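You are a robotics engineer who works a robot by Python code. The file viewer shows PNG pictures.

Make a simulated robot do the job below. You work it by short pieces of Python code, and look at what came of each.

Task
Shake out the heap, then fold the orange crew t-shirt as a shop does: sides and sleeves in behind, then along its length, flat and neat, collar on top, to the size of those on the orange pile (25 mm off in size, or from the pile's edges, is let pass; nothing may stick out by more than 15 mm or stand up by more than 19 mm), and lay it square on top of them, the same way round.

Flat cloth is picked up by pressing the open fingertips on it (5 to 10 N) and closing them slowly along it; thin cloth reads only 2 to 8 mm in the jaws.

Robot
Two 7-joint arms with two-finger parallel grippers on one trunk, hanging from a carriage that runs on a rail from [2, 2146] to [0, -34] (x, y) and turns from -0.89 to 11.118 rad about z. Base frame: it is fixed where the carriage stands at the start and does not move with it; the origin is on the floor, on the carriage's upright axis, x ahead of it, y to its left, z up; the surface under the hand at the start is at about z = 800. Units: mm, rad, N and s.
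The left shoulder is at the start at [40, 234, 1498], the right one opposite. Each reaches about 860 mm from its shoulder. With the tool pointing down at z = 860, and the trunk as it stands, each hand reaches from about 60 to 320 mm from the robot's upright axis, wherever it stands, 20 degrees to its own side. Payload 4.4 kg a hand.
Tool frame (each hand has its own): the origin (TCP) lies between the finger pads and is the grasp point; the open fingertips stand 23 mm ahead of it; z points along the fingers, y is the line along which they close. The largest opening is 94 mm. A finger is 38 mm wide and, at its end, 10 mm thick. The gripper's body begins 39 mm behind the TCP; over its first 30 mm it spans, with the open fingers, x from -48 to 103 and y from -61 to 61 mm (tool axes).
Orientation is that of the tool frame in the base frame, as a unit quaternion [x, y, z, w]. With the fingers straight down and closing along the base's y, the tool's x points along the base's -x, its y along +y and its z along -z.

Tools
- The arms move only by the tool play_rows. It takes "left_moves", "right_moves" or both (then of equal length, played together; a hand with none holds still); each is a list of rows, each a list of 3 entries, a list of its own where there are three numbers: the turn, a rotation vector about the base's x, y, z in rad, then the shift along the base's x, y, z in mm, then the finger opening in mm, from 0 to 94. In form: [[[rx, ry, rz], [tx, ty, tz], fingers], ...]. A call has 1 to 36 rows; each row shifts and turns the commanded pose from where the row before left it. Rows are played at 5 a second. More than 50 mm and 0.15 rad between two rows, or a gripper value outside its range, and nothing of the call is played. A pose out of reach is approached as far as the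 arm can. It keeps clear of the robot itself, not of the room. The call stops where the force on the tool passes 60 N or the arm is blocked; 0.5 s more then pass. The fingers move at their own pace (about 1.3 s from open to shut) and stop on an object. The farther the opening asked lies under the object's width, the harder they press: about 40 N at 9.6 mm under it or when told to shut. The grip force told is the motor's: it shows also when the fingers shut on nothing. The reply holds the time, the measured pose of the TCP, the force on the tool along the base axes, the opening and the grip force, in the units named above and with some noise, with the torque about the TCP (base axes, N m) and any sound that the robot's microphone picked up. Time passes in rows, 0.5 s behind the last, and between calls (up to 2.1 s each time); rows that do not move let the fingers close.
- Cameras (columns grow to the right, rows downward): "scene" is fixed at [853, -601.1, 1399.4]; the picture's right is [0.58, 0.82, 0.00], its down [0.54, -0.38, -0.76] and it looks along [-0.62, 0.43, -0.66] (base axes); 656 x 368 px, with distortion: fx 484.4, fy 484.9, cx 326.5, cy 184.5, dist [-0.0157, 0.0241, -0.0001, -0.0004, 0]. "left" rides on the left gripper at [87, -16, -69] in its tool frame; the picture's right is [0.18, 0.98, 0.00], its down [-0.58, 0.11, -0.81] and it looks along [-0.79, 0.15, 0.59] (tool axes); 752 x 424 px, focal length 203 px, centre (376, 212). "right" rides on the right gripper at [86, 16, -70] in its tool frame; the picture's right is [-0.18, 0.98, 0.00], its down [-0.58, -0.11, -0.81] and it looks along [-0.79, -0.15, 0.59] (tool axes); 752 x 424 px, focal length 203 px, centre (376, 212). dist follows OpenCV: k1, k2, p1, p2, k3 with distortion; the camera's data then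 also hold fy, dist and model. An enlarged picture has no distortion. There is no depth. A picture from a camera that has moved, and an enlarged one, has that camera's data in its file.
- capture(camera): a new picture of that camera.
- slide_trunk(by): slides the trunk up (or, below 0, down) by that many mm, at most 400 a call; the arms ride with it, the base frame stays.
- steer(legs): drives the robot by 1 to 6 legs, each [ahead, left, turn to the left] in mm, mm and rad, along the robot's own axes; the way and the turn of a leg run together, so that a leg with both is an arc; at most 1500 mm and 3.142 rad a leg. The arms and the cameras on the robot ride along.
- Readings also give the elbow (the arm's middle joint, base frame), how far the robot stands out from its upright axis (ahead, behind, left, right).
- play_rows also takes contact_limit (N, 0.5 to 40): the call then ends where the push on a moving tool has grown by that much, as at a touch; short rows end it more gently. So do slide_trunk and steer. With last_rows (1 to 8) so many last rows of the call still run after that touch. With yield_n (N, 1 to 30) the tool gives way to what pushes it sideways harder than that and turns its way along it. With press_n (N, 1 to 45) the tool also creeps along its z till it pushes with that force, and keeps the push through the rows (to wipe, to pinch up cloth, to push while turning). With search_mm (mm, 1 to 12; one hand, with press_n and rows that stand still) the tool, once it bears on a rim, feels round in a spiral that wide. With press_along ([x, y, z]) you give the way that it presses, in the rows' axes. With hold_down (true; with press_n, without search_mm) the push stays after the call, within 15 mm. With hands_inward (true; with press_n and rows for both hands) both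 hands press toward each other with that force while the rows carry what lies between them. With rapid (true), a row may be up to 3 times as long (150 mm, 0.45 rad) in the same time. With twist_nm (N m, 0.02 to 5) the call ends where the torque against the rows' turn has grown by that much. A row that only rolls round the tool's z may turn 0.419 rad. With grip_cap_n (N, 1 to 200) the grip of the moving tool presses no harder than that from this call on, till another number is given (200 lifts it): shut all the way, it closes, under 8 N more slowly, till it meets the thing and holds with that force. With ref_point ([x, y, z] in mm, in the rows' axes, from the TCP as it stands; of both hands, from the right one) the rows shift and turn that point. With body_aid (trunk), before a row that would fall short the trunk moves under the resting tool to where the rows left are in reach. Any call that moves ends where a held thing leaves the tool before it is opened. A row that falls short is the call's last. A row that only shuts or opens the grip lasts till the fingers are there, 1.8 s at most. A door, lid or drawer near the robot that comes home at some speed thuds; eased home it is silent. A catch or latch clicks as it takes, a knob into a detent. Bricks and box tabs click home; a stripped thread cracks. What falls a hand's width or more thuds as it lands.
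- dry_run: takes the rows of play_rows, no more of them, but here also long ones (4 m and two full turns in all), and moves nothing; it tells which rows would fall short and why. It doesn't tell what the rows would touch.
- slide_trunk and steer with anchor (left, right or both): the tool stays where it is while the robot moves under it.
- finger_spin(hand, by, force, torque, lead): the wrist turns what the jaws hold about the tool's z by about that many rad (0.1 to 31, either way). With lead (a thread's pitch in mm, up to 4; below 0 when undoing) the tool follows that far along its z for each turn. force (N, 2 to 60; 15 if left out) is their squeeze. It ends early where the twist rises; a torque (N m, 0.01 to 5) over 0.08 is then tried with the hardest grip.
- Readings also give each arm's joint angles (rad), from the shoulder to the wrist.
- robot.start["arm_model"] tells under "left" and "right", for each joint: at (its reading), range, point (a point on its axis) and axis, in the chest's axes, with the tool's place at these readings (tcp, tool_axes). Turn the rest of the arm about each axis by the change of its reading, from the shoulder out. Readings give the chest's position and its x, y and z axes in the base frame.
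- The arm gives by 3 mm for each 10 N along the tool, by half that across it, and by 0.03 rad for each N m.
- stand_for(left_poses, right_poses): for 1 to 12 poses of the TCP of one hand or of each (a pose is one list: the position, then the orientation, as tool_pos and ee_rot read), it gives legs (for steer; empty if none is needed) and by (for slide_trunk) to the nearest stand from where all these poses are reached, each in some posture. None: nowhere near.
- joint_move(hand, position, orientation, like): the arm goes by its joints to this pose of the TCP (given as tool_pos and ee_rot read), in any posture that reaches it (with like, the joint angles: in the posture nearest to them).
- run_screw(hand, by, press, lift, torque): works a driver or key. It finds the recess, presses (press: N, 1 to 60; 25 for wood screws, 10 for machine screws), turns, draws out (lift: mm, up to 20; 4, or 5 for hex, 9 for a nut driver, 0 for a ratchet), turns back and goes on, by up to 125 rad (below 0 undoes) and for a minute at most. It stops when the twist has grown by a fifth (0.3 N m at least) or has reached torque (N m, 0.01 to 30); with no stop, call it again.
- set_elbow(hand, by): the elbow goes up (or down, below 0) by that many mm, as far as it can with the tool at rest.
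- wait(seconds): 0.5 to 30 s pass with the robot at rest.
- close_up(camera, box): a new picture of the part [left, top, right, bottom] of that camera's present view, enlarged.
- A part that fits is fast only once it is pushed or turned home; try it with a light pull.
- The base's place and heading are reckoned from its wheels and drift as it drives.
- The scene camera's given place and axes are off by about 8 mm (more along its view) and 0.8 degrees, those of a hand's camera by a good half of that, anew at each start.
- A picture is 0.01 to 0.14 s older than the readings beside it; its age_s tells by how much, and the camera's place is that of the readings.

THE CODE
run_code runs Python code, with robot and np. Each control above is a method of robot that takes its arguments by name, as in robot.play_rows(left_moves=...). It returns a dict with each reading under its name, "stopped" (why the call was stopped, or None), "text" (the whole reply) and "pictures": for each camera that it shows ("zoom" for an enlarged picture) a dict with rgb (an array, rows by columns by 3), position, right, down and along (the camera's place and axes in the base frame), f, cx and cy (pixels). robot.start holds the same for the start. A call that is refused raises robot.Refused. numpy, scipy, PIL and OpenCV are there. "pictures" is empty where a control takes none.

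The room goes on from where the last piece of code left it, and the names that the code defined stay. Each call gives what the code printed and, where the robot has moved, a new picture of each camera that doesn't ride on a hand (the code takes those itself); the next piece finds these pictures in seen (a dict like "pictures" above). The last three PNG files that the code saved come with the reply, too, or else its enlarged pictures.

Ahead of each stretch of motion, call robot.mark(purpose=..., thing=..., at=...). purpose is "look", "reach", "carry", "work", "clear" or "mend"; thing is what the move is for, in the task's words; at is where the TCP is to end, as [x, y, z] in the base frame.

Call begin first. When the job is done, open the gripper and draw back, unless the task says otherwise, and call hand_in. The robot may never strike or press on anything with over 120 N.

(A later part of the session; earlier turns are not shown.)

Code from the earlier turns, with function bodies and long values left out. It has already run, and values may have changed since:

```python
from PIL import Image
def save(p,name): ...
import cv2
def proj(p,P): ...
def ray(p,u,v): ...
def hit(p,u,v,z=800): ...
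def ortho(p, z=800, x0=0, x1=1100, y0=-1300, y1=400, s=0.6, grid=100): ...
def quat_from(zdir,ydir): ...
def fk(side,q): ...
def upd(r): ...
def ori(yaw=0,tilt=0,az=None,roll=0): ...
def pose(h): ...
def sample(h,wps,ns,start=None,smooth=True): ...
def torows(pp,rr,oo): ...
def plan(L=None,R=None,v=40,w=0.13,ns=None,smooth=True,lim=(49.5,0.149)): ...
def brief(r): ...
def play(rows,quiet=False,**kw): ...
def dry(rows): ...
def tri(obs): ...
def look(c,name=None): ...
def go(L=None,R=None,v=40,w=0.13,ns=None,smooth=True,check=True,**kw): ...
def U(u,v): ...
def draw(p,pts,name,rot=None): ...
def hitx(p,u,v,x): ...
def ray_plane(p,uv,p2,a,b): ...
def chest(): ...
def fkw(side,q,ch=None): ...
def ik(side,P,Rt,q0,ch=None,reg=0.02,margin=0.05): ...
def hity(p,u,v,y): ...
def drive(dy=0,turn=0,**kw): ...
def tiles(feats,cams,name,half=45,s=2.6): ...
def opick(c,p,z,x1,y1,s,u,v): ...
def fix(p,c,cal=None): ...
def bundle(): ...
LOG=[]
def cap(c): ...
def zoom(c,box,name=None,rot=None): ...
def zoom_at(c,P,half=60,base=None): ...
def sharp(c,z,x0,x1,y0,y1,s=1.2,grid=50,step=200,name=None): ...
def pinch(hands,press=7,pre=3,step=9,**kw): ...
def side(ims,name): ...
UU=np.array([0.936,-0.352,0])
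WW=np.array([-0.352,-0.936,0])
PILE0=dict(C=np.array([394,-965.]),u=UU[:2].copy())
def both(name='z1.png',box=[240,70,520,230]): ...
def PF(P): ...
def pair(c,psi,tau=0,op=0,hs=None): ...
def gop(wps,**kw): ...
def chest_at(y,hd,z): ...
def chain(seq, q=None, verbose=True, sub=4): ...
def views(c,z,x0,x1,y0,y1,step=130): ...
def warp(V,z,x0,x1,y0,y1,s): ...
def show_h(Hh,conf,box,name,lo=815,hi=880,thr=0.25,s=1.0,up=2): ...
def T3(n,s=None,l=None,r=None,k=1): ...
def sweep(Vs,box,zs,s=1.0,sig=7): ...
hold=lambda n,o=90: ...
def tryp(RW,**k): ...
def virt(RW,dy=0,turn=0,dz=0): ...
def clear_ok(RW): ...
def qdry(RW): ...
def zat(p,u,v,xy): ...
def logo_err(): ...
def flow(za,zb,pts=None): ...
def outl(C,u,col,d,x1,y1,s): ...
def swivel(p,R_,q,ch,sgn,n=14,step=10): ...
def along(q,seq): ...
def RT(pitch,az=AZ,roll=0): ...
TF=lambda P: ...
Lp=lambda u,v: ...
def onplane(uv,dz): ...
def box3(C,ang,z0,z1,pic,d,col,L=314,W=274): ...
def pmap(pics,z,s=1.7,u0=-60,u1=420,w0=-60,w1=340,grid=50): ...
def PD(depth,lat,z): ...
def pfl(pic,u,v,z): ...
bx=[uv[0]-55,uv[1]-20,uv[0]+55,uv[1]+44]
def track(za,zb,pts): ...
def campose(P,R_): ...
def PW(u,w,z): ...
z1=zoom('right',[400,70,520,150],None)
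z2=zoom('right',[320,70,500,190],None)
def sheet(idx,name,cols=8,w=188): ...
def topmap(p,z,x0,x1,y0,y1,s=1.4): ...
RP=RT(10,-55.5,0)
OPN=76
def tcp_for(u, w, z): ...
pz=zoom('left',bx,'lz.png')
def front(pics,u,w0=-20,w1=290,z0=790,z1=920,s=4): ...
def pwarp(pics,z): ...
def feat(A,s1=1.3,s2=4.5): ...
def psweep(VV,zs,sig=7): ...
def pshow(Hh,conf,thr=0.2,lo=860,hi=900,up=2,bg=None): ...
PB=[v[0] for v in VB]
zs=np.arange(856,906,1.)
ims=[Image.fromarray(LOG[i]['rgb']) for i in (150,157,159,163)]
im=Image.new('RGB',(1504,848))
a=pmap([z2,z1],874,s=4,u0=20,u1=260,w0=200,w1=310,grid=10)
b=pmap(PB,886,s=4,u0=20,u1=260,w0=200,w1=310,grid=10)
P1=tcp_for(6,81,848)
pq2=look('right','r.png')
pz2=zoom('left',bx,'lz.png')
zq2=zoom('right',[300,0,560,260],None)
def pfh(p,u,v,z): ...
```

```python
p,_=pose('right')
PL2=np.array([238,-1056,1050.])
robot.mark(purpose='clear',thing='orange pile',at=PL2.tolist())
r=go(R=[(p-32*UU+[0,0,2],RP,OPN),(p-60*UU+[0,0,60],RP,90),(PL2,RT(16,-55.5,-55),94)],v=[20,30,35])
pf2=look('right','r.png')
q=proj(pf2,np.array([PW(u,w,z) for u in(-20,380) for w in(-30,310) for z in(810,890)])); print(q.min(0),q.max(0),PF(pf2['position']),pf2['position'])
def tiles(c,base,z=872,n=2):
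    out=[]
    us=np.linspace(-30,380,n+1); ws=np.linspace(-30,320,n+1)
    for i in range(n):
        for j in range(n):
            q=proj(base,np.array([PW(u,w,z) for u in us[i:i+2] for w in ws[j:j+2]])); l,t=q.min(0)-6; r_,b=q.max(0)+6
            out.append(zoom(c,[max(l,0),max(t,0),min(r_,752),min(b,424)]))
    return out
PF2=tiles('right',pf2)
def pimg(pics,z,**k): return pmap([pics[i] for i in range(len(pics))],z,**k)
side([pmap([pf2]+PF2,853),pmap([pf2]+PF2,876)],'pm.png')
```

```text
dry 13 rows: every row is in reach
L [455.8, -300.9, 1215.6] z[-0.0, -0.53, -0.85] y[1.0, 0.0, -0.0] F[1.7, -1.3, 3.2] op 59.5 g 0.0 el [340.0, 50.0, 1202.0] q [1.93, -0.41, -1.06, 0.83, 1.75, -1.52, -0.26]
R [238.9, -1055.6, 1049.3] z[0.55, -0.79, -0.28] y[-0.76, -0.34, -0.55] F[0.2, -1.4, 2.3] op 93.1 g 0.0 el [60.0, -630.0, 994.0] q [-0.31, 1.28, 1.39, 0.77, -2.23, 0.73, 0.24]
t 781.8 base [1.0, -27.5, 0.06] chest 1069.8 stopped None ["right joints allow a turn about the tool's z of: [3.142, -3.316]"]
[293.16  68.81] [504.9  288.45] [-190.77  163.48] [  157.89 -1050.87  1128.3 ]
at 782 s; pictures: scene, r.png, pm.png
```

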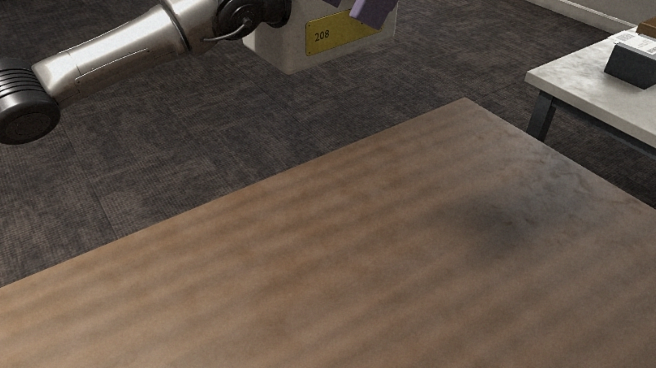

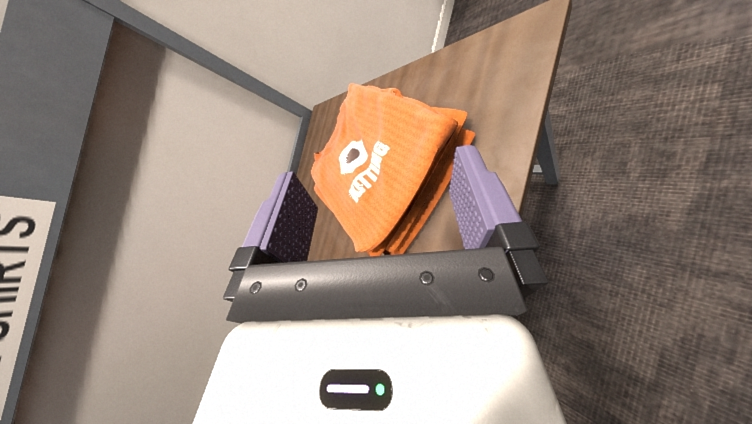

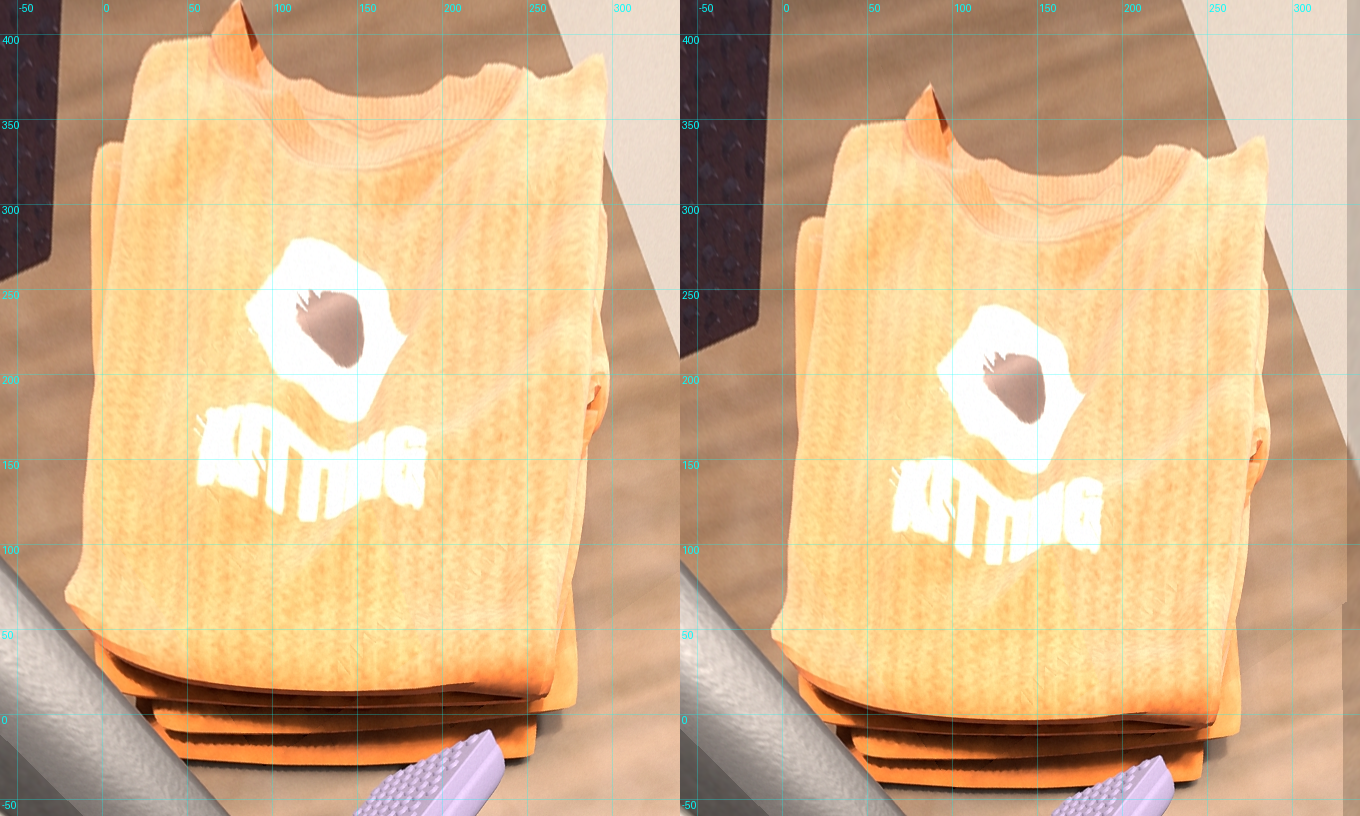

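```python
PR2=np.array([366.5,-868,1075.])
robot.mark(purpose='clear',thing='orange pile',at=PR2.tolist())
r=go(R=[(PR2,RT(16,-55.5,-90),94)],v=35)
pr2=look('right','r.png')
PR=tiles('right',pr2,n=3)
side([pmap([pr2]+PR,853),pmap([pr2]+PR,876)],'pm.png')
print(PF(pr2['position']),pr2['position'])
u0,u1,w0,w1=-20,380,-30,310
Wg,Ug=np.meshgrid(np.arange(w0,w1)+.5,u1-np.arange(u1-u0)-.5)
XY=PILE0['C']+Ug[...,None]*UU[:2]+Wg[...,None]*WW[:2]
H1,c1,C1=psweep([PR,PF2],zs,sig=8)
pshow(H1,c1).save('h.png')
```

```text
dry 7 rows: every row is in reach
L [455.5, -301.2, 1215.7] z[-0.0, -0.53, -0.85] y[1.0, 0.0, -0.0] F[2.5, -1.5, 2.1] op 59.5 g 0.1 el [340.0, 50.0, 1202.0] q [1.93, -0.41, -1.06, 0.83, 1.75, -1.52, -0.26]
R [366.2, -867.7, 1075.6] z[0.54, -0.79, -0.28] y[-0.83, -0.56, -0.0] F[-2.7, -1.8, 4.2] op 93.1 g 0.0 el [27.1, -618.0, 951.0] q [-0.5, 1.14, 1.16, 1.62, -2.7, 1.05, 0.6]
t 783.6 base [1.0, -27.5, 0.06] chest 1070.4 stopped None ["right joints allow a turn about the tool's z of: [2.793, -3.84]"]
[-105.35  -92.66] [ 328.01 -841.19 1179.14]
at 784 s; pictures: scene, r.png, pm.png, h.png
```

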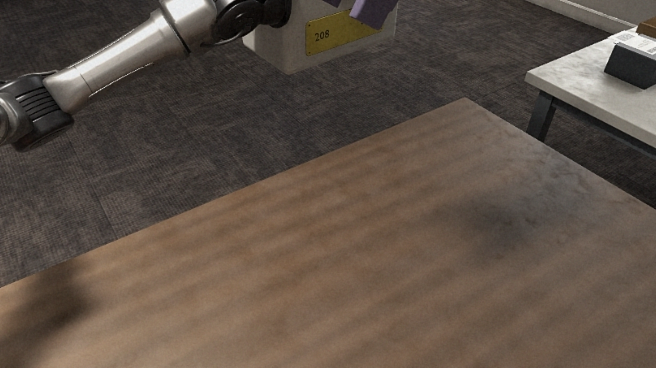

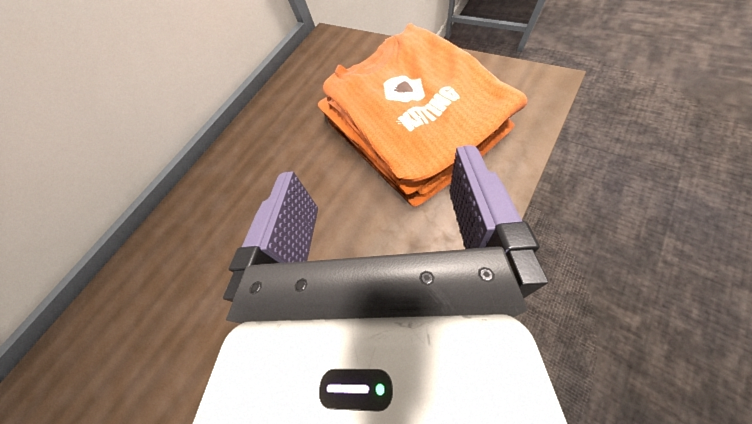

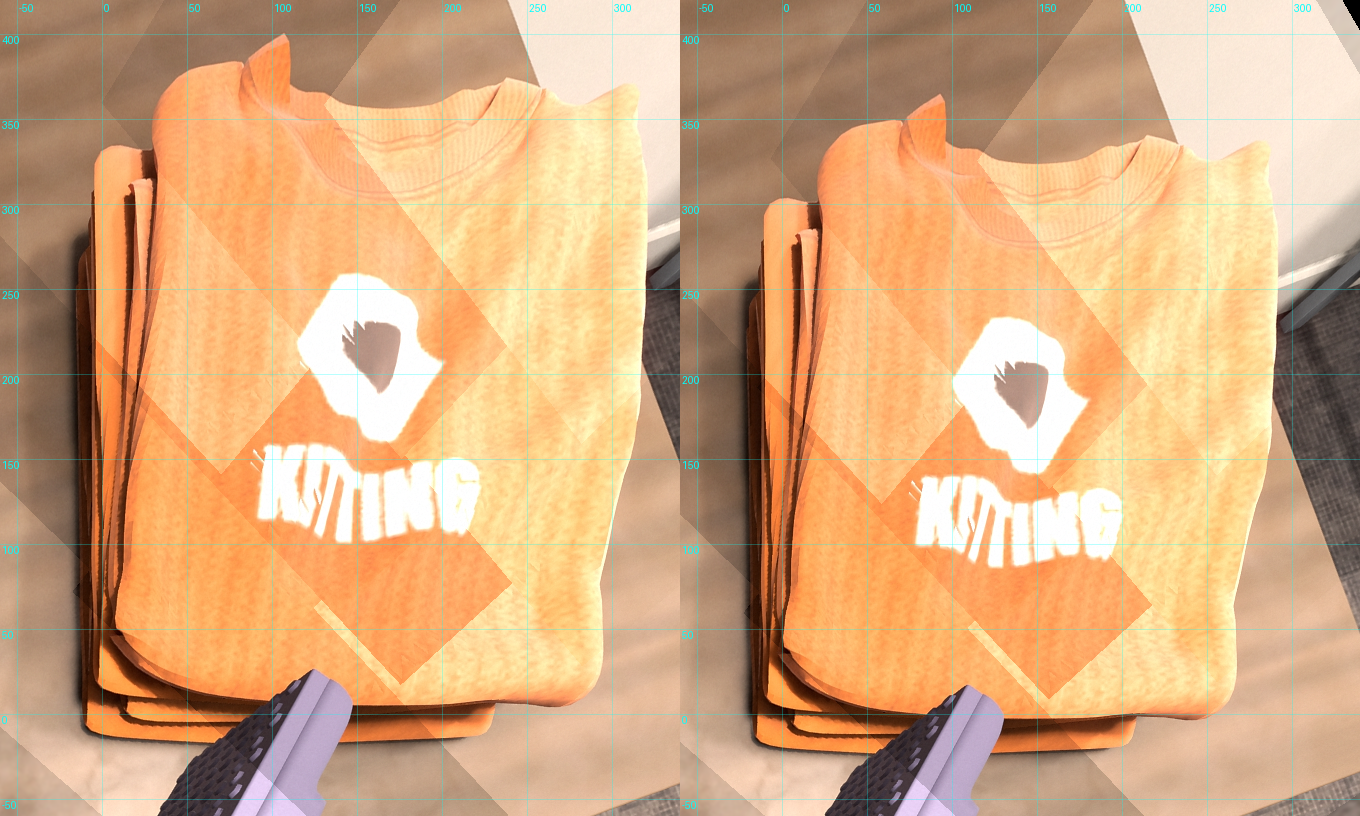

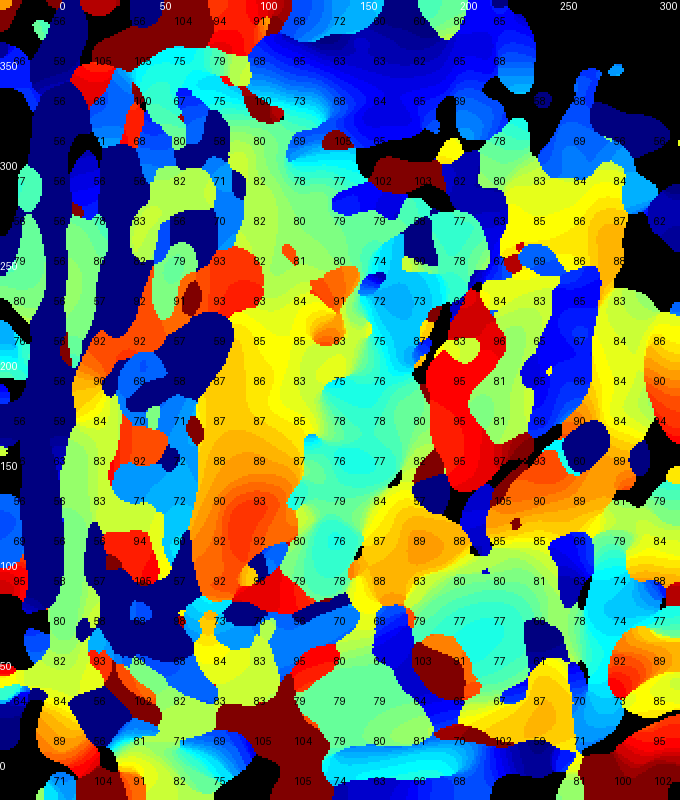

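```python
PH=np.array([385,-775,1130.])
t,n=qdry([(PH,RT(20,-55.5,-90),94)]); print(t,n)
if 'every row' in t:
    robot.mark(purpose='clear',thing='orange pile',at=PH.tolist())
    r=go(R=[(PH,RT(20,-55.5,-90),94)],v=30)
pe=look('right','r.png'); pz3=zoom('left',bx,'lz.png')
q=proj(pe,np.array([PW(u,w,z) for u in(-20,380) for w in(-30,310) for z in(800,890)])); l,t_=q.min(0); r_,b=q.max(0)
ze=zoom('right',[max(l,0),max(t_,0),min(r_,752),min(b,424)],'rz.png')
g=lambda p:cv2.cvtColor(p['rgb'],cv2.COLOR_RGB2GRAY).astype(np.float32)
A_,B_=g(pz2),g(pz3)
if pz2['down'][2]>0: A_,B_=A_[::-1,::-1].copy(),B_[::-1,::-1].copy()
for nm,(x0,y0,x1,y1) in dict(logo=(250,100,480,190),bottom=(380,330,520,410)).items():
    print(nm,cv2.phaseCorrelate(A_[y0:y1,x0:x1].copy(),B_[y0:y1,x0:x1].copy(),cv2.createHanningWindow((x1-x0,y1-y0),cv2.CV_32F)))
```

```text
every row is in reach 3
dry 4 rows: every row is in reach
L [455.7, -301.2, 1215.6] z[-0.0, -0.53, -0.85] y[1.0, 0.0, -0.0] F[2.3, -1.9, 3.1] op 59.5 g 0.1 el [341.0, 51.0, 1202.0] q [1.93, -0.41, -1.07, 0.83, 1.75, -1.52, -0.26]
R [385.1, -774.8, 1129.7] z[0.53, -0.77, -0.34] y[-0.82, -0.57, 0.0] F[-1.8, -1.8, 1.3] op 93.1 g 0.0 el [46.0, -627.0, 978.0] q [-0.47, 1.23, 1.15, 1.86, -2.66, 1.4, 0.71]
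t 784.8 base [1.0, -27.5, 0.06] chest 1070.4 stopped None ["right joints allow a turn about the tool's z of: [2.618, -3.84]"]
logo ((0.32687804851295255, -0.438684946659194), 1.0381654880664968)
bottom ((0.32394625763123486, -0.3908615131300195), 0.9367476069264942)
at 785 s; pictures: scene, r.png, lz.png, rz.png
```

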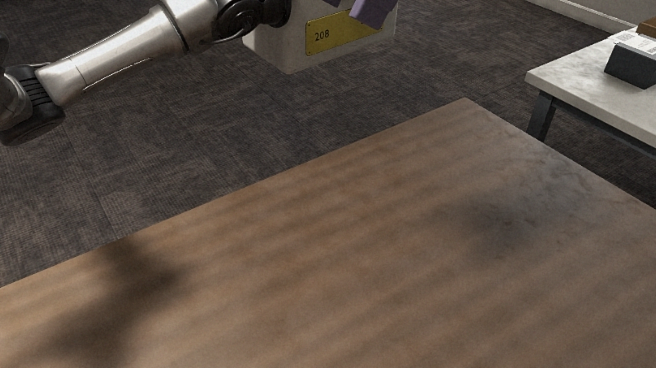

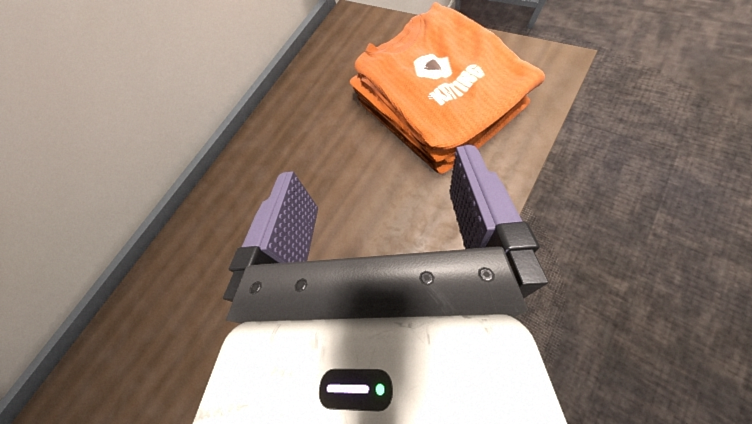

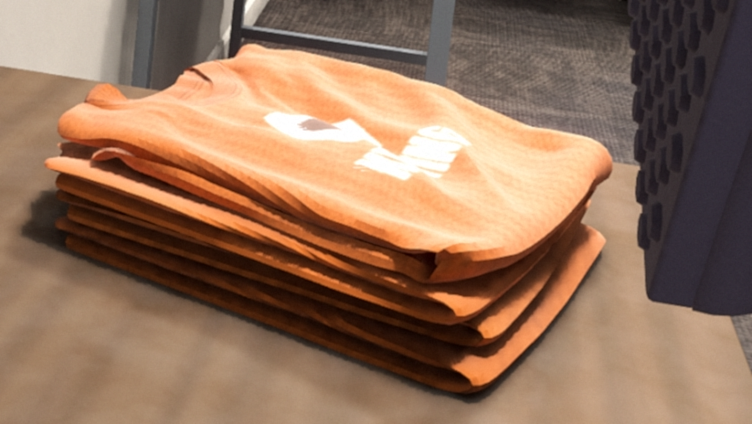

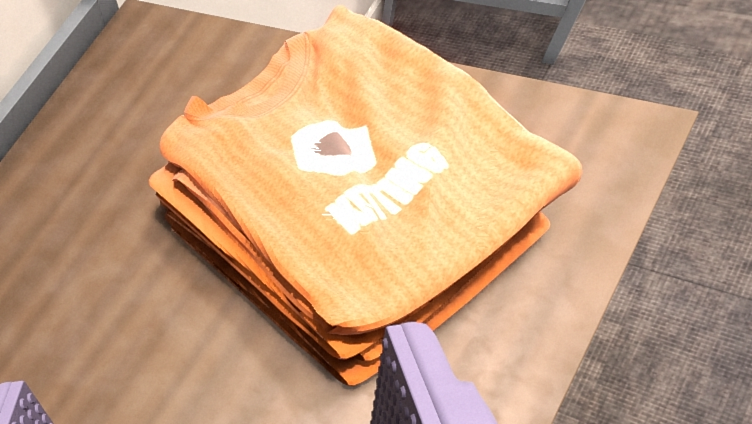

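Request:
hand_in()

```text
Handed in.
```

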